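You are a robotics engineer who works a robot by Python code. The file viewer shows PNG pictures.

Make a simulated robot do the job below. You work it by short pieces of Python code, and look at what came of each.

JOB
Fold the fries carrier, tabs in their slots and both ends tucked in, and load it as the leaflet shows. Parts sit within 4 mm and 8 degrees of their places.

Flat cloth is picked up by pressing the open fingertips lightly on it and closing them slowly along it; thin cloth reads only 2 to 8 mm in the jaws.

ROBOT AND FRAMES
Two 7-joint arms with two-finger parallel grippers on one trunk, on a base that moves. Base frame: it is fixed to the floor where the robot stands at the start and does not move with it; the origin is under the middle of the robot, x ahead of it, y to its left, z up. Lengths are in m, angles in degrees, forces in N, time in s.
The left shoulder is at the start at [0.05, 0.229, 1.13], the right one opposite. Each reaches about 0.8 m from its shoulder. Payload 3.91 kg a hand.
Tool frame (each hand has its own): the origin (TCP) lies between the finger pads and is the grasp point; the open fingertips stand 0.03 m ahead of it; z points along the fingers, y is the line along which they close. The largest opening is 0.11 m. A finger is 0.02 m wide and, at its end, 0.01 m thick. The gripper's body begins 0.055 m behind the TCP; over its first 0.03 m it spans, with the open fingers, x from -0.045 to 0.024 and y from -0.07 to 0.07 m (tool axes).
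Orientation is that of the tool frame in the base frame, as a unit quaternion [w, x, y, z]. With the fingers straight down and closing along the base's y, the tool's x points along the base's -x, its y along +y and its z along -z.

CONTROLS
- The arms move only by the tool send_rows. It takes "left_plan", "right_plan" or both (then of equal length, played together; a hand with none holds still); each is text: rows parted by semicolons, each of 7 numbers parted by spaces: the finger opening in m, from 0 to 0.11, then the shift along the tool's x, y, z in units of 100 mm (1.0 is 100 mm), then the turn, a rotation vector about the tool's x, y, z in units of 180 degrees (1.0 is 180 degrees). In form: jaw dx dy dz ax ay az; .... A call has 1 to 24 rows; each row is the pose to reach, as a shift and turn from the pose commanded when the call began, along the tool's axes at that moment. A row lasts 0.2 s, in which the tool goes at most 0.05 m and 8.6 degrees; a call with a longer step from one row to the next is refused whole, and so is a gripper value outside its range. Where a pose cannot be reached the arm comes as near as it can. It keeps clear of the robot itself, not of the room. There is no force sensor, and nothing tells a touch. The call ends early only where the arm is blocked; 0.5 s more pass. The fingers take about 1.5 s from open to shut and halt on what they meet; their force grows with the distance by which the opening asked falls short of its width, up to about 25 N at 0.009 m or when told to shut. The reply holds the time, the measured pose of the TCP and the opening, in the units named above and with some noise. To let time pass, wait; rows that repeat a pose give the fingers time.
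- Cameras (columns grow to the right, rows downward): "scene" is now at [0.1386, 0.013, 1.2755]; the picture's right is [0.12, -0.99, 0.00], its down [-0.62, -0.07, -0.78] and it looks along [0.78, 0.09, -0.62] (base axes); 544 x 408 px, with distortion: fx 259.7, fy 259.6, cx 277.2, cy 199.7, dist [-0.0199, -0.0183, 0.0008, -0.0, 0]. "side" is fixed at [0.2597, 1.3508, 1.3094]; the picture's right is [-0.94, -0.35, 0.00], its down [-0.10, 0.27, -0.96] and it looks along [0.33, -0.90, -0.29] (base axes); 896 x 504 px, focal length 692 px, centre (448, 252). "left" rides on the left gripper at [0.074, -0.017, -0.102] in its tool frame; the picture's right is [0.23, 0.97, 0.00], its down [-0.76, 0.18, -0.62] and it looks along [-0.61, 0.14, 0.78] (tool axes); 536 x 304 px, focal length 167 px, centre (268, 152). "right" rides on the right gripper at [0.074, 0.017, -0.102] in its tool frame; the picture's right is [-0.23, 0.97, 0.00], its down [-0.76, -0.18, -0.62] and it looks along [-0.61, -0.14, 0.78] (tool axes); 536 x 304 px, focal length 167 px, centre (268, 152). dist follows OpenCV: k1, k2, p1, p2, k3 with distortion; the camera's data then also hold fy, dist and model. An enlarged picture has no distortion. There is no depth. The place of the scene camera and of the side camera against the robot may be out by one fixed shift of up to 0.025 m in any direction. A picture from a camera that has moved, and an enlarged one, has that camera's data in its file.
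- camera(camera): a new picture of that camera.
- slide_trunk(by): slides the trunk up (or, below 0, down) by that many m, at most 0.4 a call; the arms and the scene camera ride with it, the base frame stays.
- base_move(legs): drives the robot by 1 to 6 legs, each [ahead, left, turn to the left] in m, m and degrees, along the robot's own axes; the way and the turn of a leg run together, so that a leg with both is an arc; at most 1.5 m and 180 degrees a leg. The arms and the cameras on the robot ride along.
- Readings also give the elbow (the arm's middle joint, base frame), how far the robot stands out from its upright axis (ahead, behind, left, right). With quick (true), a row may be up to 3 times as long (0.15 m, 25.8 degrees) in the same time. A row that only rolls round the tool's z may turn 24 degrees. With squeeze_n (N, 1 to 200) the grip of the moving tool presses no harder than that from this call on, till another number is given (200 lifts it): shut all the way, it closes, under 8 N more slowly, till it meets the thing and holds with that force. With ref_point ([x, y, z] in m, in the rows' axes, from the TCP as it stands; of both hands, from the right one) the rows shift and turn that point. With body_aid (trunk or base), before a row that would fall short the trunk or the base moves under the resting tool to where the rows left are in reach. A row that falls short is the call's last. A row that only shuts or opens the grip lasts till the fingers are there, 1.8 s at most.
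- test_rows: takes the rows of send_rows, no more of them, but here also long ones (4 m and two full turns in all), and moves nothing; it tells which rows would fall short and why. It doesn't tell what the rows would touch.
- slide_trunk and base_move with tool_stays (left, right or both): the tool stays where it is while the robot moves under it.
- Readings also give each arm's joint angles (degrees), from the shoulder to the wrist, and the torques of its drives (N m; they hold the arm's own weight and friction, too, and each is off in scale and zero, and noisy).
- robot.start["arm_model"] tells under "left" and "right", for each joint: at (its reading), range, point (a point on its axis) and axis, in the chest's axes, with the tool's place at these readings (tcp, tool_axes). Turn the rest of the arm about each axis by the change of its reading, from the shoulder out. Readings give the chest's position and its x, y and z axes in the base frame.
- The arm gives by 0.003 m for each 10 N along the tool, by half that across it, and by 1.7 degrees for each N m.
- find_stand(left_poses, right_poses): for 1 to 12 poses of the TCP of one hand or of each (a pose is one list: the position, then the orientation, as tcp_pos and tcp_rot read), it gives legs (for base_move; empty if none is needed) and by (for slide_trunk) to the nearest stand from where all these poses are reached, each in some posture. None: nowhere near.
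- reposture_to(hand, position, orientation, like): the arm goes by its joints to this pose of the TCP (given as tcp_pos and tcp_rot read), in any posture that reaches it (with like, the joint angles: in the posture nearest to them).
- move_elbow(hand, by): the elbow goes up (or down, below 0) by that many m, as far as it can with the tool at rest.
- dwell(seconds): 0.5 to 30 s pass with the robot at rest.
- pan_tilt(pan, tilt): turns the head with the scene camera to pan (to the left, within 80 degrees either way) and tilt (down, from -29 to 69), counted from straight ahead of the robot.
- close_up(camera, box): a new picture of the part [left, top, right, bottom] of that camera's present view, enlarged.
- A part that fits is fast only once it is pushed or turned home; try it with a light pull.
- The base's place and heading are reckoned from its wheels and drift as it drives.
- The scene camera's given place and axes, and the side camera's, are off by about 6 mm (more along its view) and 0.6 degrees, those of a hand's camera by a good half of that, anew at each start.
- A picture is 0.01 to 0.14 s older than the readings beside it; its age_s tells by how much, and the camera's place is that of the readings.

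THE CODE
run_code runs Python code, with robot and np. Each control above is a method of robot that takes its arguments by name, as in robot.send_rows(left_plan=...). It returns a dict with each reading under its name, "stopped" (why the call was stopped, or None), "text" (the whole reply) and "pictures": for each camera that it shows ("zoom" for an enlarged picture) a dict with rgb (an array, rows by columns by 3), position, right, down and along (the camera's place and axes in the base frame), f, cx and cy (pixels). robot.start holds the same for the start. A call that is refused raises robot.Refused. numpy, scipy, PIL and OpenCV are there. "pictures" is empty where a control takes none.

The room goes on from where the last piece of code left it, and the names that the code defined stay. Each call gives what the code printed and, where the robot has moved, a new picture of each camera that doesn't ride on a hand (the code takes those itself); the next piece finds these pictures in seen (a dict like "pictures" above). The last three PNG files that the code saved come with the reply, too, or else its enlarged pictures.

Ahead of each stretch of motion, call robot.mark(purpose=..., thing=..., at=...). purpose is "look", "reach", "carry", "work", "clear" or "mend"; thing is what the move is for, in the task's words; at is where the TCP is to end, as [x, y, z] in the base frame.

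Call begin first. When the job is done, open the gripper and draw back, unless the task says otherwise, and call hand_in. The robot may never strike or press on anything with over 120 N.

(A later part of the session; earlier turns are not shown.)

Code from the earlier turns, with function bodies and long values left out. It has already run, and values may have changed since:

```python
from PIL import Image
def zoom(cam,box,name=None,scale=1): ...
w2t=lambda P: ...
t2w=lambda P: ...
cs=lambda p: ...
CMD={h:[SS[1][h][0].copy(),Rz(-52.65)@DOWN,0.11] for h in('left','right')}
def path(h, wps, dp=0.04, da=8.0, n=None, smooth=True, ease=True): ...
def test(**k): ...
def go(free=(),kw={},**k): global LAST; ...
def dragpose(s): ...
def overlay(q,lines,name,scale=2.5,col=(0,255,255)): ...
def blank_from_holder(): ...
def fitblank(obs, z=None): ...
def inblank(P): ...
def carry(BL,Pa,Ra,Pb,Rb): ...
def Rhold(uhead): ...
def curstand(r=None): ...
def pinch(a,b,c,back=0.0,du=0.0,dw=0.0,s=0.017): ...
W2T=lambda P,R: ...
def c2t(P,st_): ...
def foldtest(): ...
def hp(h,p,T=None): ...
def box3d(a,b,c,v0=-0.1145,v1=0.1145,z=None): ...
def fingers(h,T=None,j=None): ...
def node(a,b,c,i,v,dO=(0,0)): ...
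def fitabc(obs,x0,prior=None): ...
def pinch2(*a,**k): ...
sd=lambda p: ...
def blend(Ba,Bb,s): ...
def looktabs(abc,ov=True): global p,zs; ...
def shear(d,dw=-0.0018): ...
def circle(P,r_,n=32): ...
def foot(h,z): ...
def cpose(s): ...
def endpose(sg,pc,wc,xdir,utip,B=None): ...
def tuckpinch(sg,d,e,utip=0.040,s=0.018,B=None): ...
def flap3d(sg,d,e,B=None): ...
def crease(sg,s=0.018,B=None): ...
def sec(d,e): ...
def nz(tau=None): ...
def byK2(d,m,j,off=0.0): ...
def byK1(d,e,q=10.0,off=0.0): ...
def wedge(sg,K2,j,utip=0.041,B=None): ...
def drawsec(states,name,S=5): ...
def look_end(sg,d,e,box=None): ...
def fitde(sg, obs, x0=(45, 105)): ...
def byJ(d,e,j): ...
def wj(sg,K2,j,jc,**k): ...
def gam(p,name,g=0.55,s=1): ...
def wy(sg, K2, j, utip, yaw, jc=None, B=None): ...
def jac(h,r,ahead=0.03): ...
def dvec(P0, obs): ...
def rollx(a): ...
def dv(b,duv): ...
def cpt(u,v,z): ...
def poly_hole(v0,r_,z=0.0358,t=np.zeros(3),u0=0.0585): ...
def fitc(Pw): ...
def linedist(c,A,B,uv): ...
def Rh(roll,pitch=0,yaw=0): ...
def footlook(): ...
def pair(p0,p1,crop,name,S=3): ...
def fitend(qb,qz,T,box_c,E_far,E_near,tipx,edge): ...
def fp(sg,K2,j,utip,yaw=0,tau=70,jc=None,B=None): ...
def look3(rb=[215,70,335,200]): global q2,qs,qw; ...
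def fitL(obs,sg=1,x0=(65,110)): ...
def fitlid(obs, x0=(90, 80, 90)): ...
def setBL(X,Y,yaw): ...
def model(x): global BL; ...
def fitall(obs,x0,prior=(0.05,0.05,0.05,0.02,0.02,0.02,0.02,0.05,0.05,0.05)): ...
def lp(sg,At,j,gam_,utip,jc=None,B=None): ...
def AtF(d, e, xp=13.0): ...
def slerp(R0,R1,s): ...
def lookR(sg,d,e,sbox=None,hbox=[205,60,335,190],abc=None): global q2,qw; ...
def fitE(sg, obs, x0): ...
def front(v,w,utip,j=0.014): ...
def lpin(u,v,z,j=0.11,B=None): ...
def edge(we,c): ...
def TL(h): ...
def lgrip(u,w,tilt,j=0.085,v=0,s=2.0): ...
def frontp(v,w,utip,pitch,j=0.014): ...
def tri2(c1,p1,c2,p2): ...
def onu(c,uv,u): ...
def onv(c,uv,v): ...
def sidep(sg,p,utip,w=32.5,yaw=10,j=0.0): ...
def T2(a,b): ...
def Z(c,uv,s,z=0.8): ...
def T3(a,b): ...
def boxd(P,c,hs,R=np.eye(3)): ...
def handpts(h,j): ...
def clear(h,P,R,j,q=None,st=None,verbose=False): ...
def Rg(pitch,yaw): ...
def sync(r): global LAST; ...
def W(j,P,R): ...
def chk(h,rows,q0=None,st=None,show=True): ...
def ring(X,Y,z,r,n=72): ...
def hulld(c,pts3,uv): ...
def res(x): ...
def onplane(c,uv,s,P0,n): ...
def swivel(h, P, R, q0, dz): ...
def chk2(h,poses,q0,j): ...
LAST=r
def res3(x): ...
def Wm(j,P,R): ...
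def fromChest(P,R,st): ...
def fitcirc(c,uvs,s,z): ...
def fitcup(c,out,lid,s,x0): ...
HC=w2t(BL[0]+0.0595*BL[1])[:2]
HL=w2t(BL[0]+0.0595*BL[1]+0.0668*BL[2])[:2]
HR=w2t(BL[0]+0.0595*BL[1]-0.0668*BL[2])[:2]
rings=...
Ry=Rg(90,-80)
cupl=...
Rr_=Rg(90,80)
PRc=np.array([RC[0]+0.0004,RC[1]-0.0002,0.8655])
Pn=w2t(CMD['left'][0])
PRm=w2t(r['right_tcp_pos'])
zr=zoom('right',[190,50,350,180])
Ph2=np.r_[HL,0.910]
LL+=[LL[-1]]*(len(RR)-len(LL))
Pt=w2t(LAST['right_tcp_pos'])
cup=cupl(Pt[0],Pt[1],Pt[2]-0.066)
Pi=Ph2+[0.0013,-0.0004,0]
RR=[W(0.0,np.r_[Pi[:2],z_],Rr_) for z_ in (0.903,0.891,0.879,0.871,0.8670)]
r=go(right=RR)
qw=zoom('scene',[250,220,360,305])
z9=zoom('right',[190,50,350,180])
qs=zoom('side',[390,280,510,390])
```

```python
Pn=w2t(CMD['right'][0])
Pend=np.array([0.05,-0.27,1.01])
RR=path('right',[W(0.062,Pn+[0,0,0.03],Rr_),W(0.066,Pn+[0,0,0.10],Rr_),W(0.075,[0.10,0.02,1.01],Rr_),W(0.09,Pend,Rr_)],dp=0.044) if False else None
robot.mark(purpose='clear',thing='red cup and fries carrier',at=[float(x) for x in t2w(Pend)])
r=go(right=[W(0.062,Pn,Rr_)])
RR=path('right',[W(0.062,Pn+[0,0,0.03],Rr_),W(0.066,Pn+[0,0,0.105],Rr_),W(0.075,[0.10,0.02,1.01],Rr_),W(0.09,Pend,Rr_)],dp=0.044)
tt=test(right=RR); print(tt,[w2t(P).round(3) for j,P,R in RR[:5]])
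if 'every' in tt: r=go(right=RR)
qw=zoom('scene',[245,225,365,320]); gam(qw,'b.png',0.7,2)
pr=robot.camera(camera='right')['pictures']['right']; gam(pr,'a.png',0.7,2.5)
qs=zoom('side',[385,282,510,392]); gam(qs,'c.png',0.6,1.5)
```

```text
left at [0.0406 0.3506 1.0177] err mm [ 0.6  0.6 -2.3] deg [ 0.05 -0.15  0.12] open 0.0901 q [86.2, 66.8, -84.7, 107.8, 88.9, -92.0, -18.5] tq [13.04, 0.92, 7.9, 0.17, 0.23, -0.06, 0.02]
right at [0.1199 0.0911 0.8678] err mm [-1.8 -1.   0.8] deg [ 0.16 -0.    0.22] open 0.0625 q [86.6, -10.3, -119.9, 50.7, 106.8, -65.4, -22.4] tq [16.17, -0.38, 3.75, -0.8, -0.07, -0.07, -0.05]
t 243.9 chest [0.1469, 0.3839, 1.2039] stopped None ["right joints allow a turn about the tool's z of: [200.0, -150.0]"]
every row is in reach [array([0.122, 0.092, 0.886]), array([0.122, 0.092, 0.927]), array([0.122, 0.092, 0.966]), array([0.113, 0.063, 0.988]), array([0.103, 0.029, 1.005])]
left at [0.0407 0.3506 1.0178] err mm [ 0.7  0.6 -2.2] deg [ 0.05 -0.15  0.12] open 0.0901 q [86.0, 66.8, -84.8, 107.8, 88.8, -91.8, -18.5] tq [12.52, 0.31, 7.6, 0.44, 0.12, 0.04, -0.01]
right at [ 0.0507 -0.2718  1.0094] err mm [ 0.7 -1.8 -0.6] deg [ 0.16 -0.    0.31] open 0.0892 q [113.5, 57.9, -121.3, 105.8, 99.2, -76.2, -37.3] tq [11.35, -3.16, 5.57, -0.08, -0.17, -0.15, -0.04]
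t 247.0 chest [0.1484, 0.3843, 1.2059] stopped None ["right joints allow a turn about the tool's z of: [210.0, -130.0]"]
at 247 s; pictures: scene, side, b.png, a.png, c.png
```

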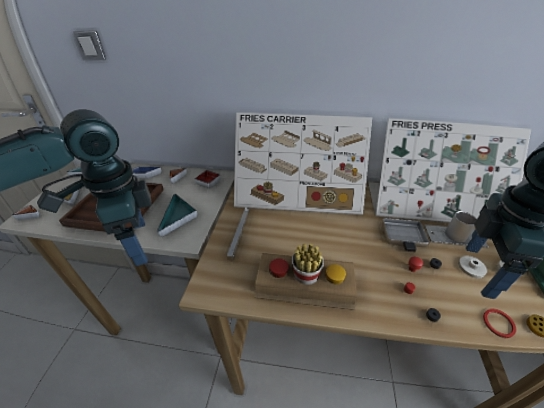

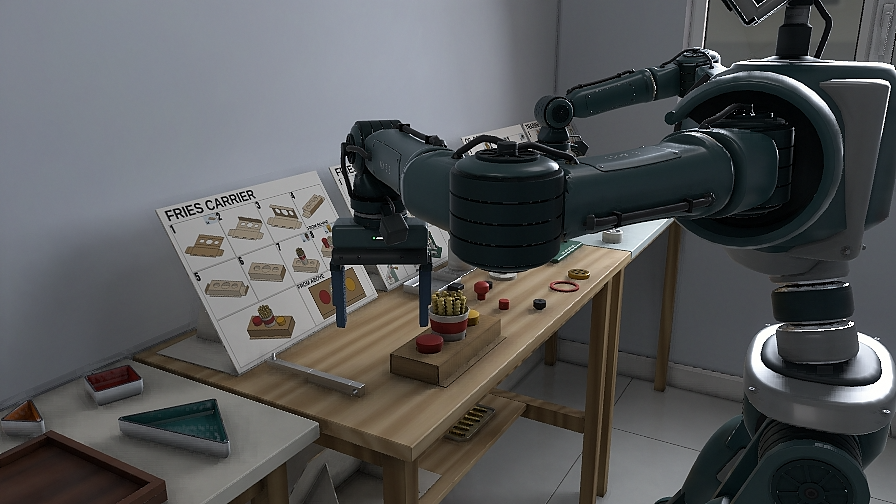

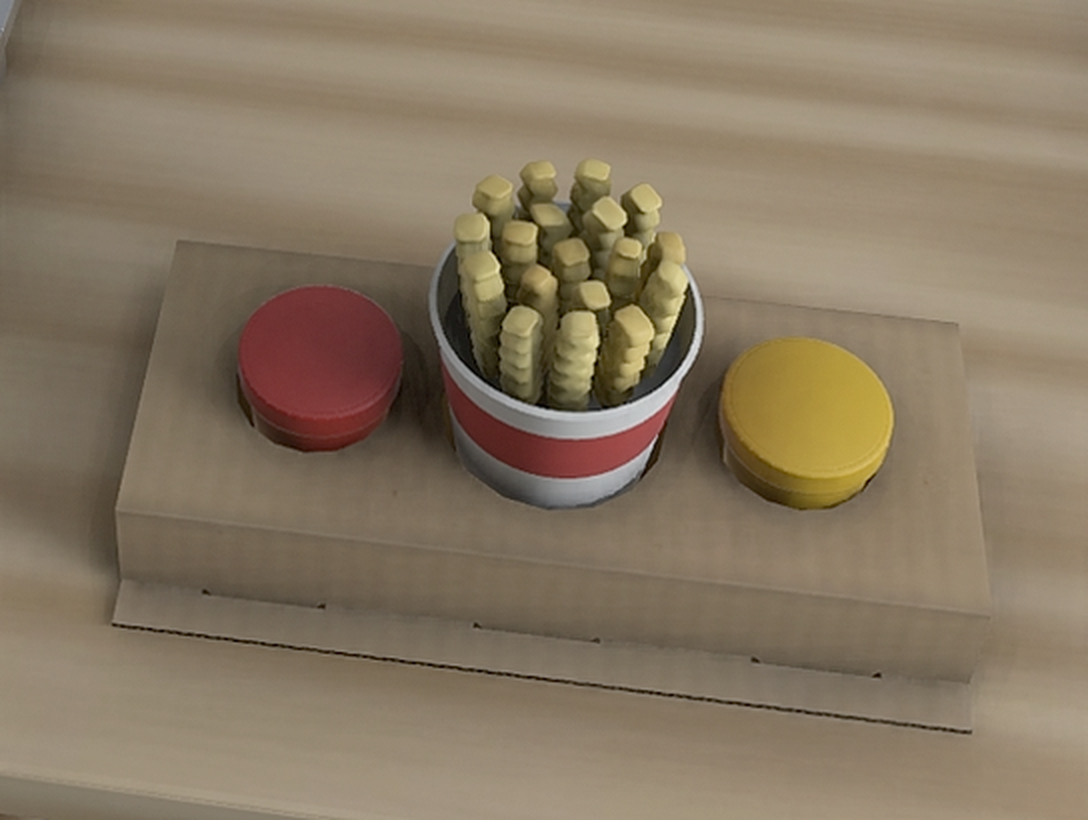

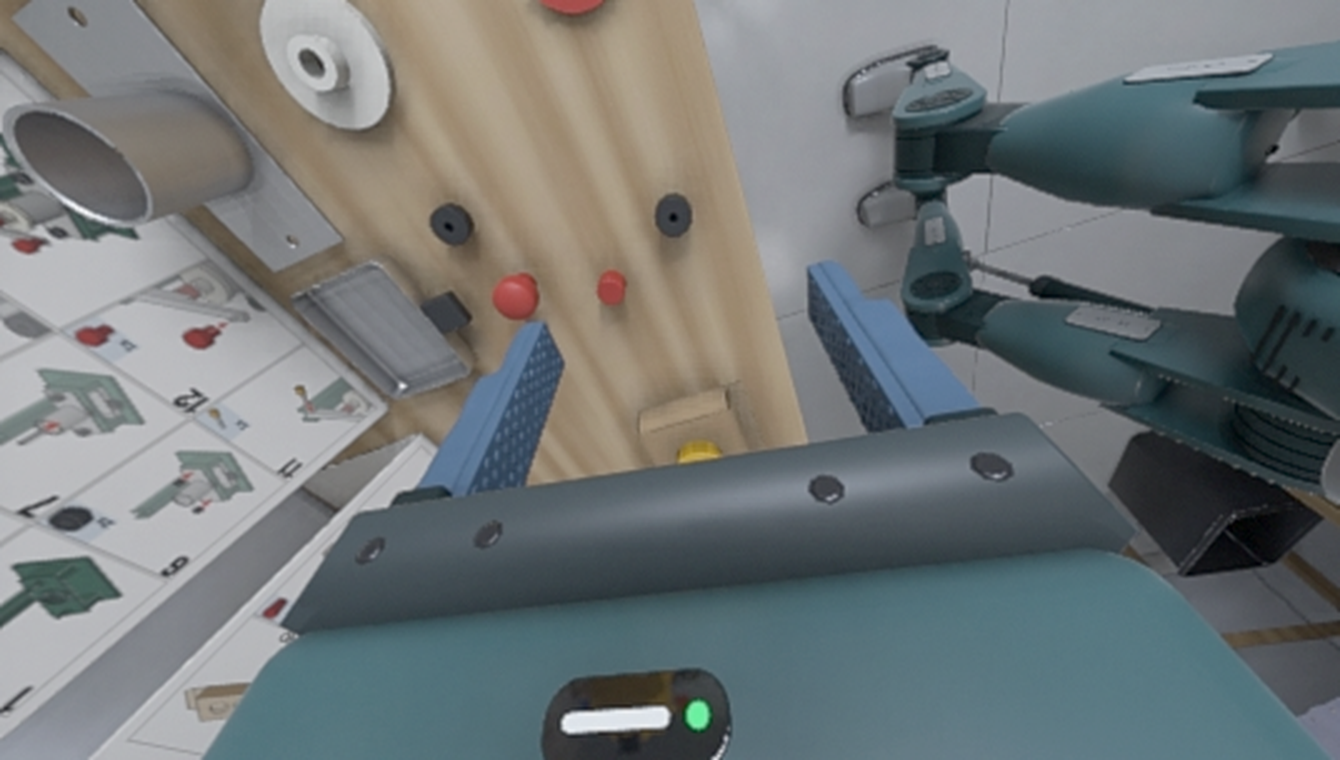

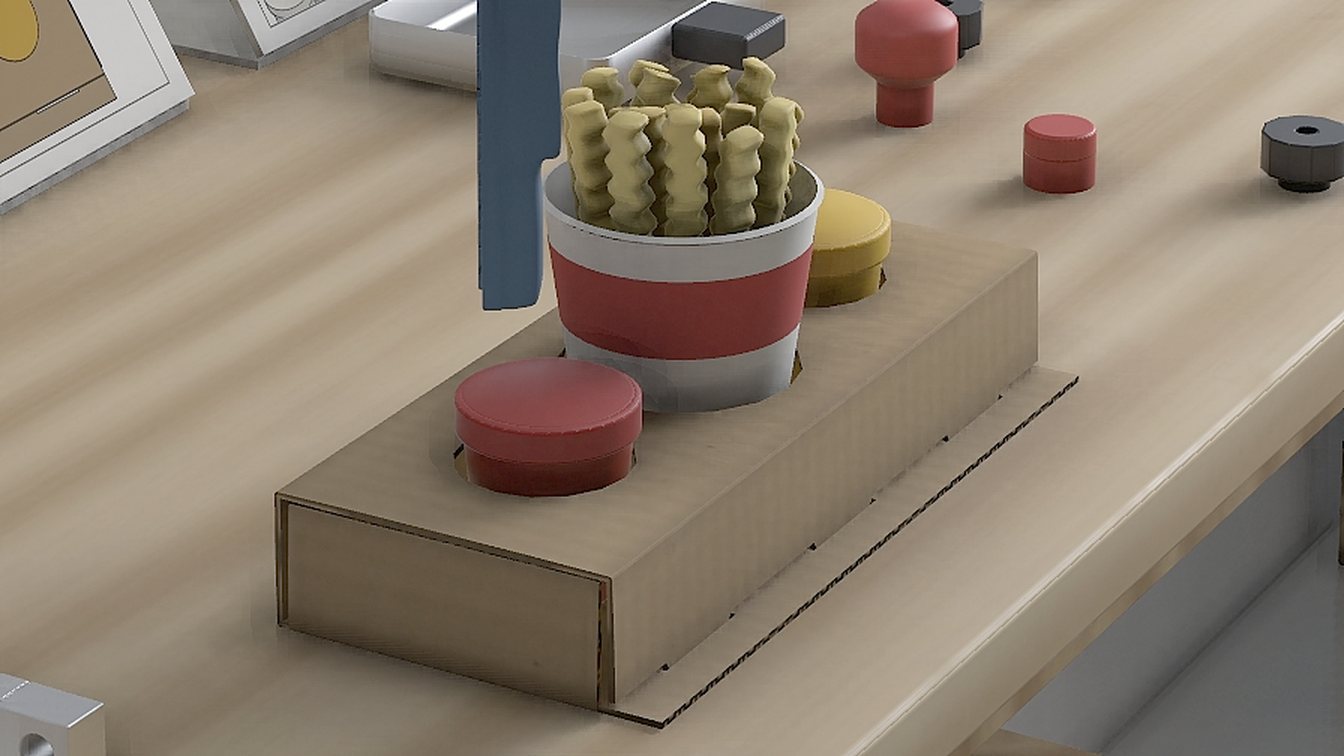

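```python
cW=cs(qw)
for n_,uvs,z_,Hh in (('red',[(238,355),(258,308),(322,285),(380,305),(403,352),(380,397),(318,416),(260,398)],0.8505,HL),('yellow',[(721,400),(745,353),(795,337),(865,360),(893,415),(872,461),(815,477),(750,453)],0.8505,HR),('fries',[(429,300),(445,247),(700,295),(704,325),(675,385),(570,420),(470,378)],0.883,HC)):
    x,e=fitcirc(cW,uvs,2,z_); print(n_,'offset mm',((x[:2]-Hh)*1000).round(1),'r',round(x[2]*1000,1))
zr=zoom('right',[245,145,310,190]); gam(zr,'a.png',0.7,2.5)
qs6=zoom('side',[425,372,455,392]); 
ql6=zoom('scene',[232,108,375,218]); gam(ql6,'b.png',0.9,2.4)
gam(qs6,'c.png',0.5,1.6)
```

```text
red offset mm [ 1.  -1.3] r 22.6
yellow offset mm [ 0.3 -0.8] r 22.9
fries offset mm [-0.1 -0. ] r 36.2
at 247 s; pictures: a.png, b.png, c.png
```

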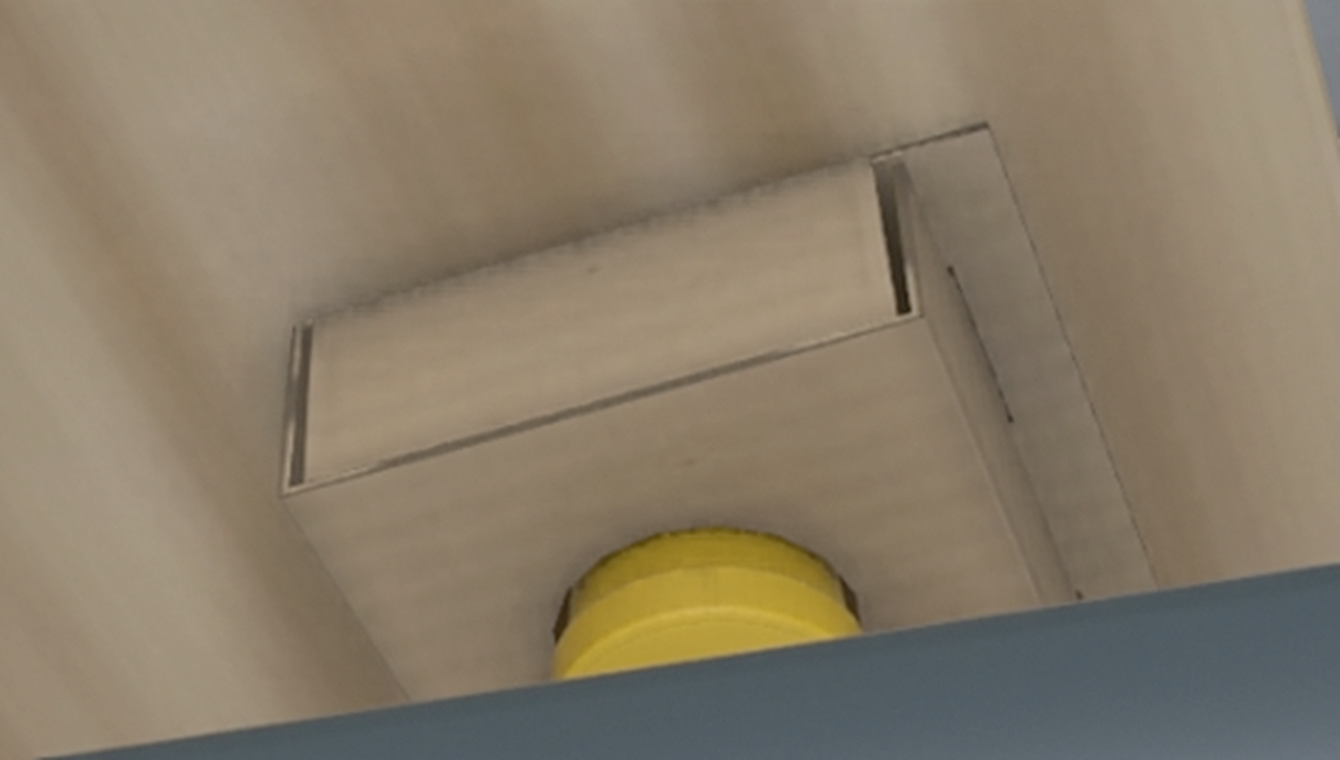

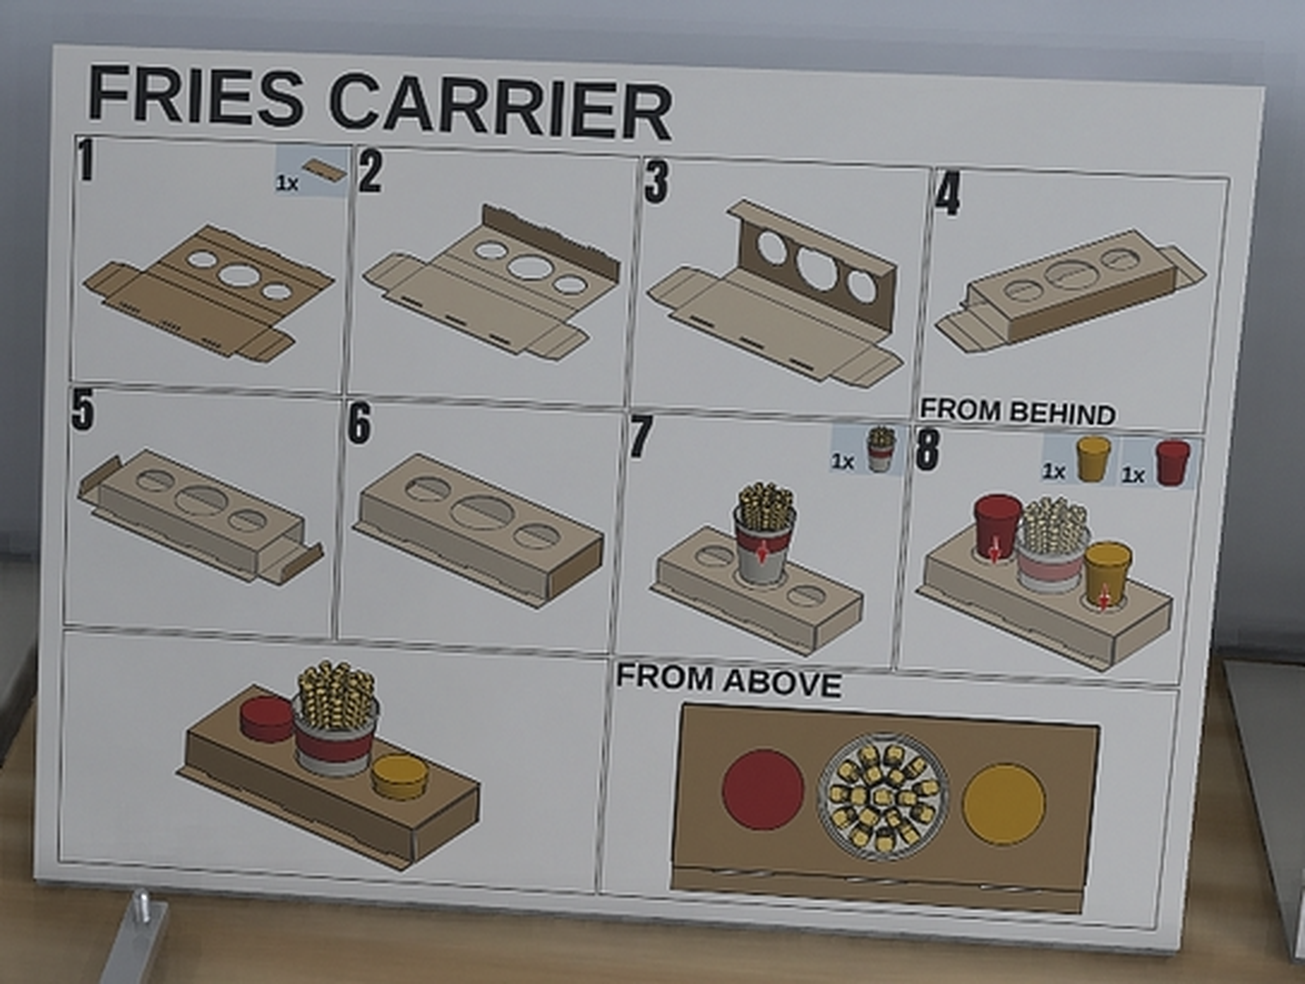

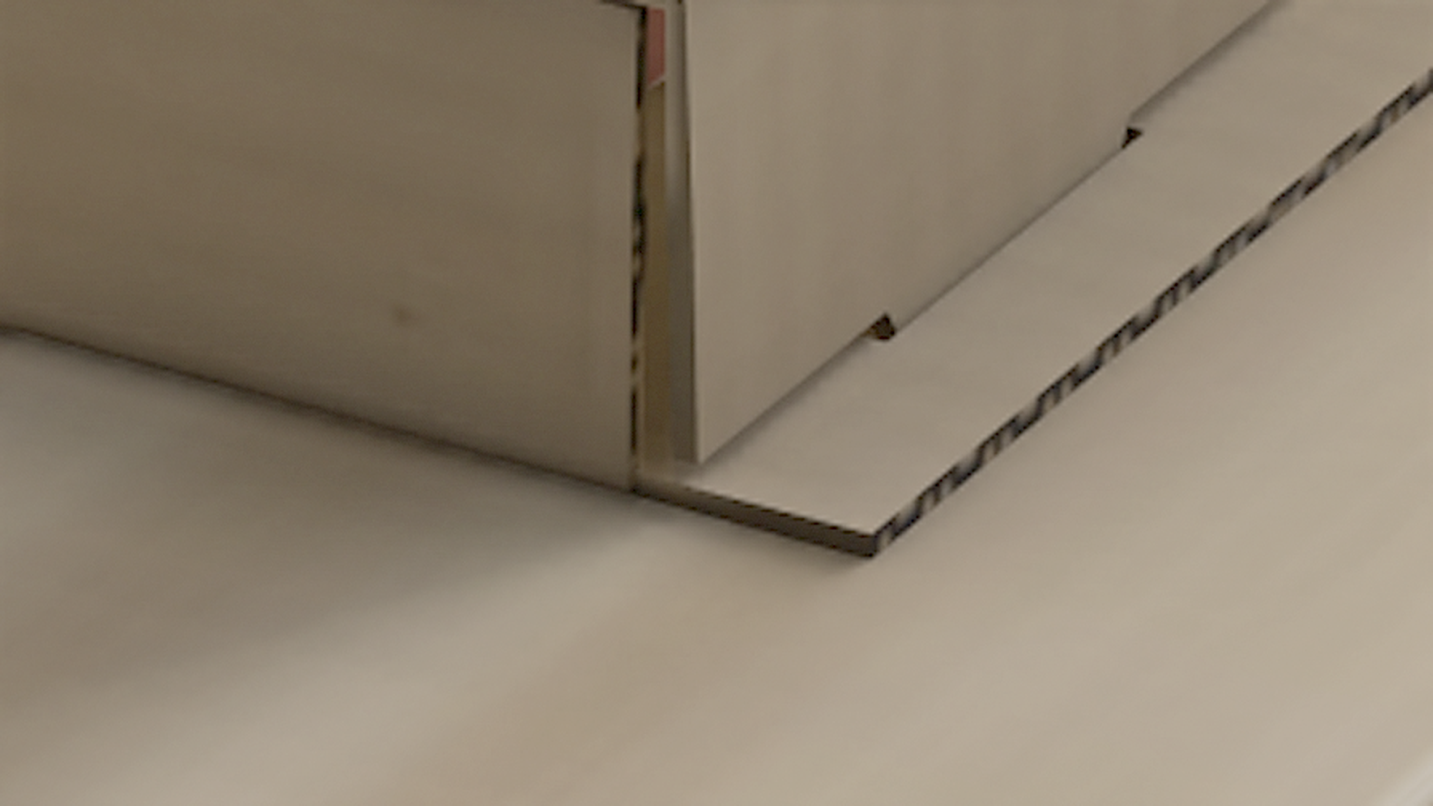

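```python
a0=np.asarray(robot.start['pictures']['side']['rgb']); a1=np.asarray(robot.camera(camera='side')['pictures']['side']['rgb'])
im=np.vstack([a0[140:500,0:720],a1[140:500,0:720]]); Image.fromarray(im).resize((1296,1296),Image.LANCZOS).save('a.png')
qz=zoom('right',[0,0,536,304]) if False else None
```

```text
at 247 s; pictures: a.png
```

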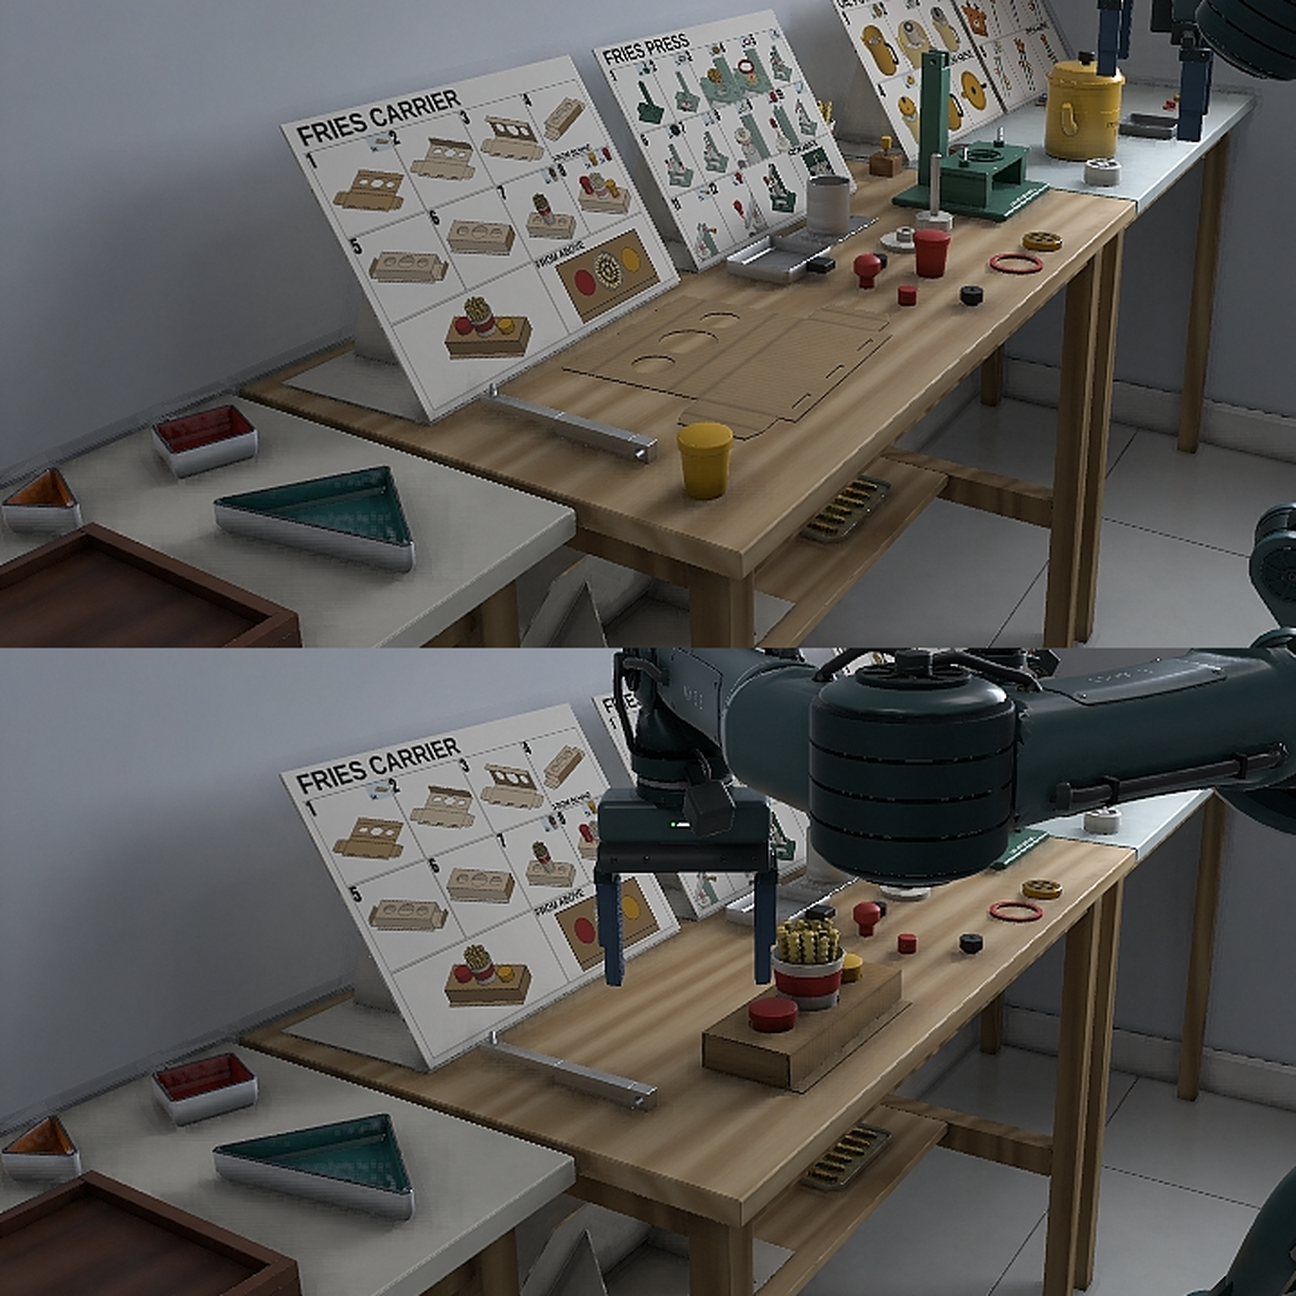

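Request:
hand_in()

```text
Handed in.
```

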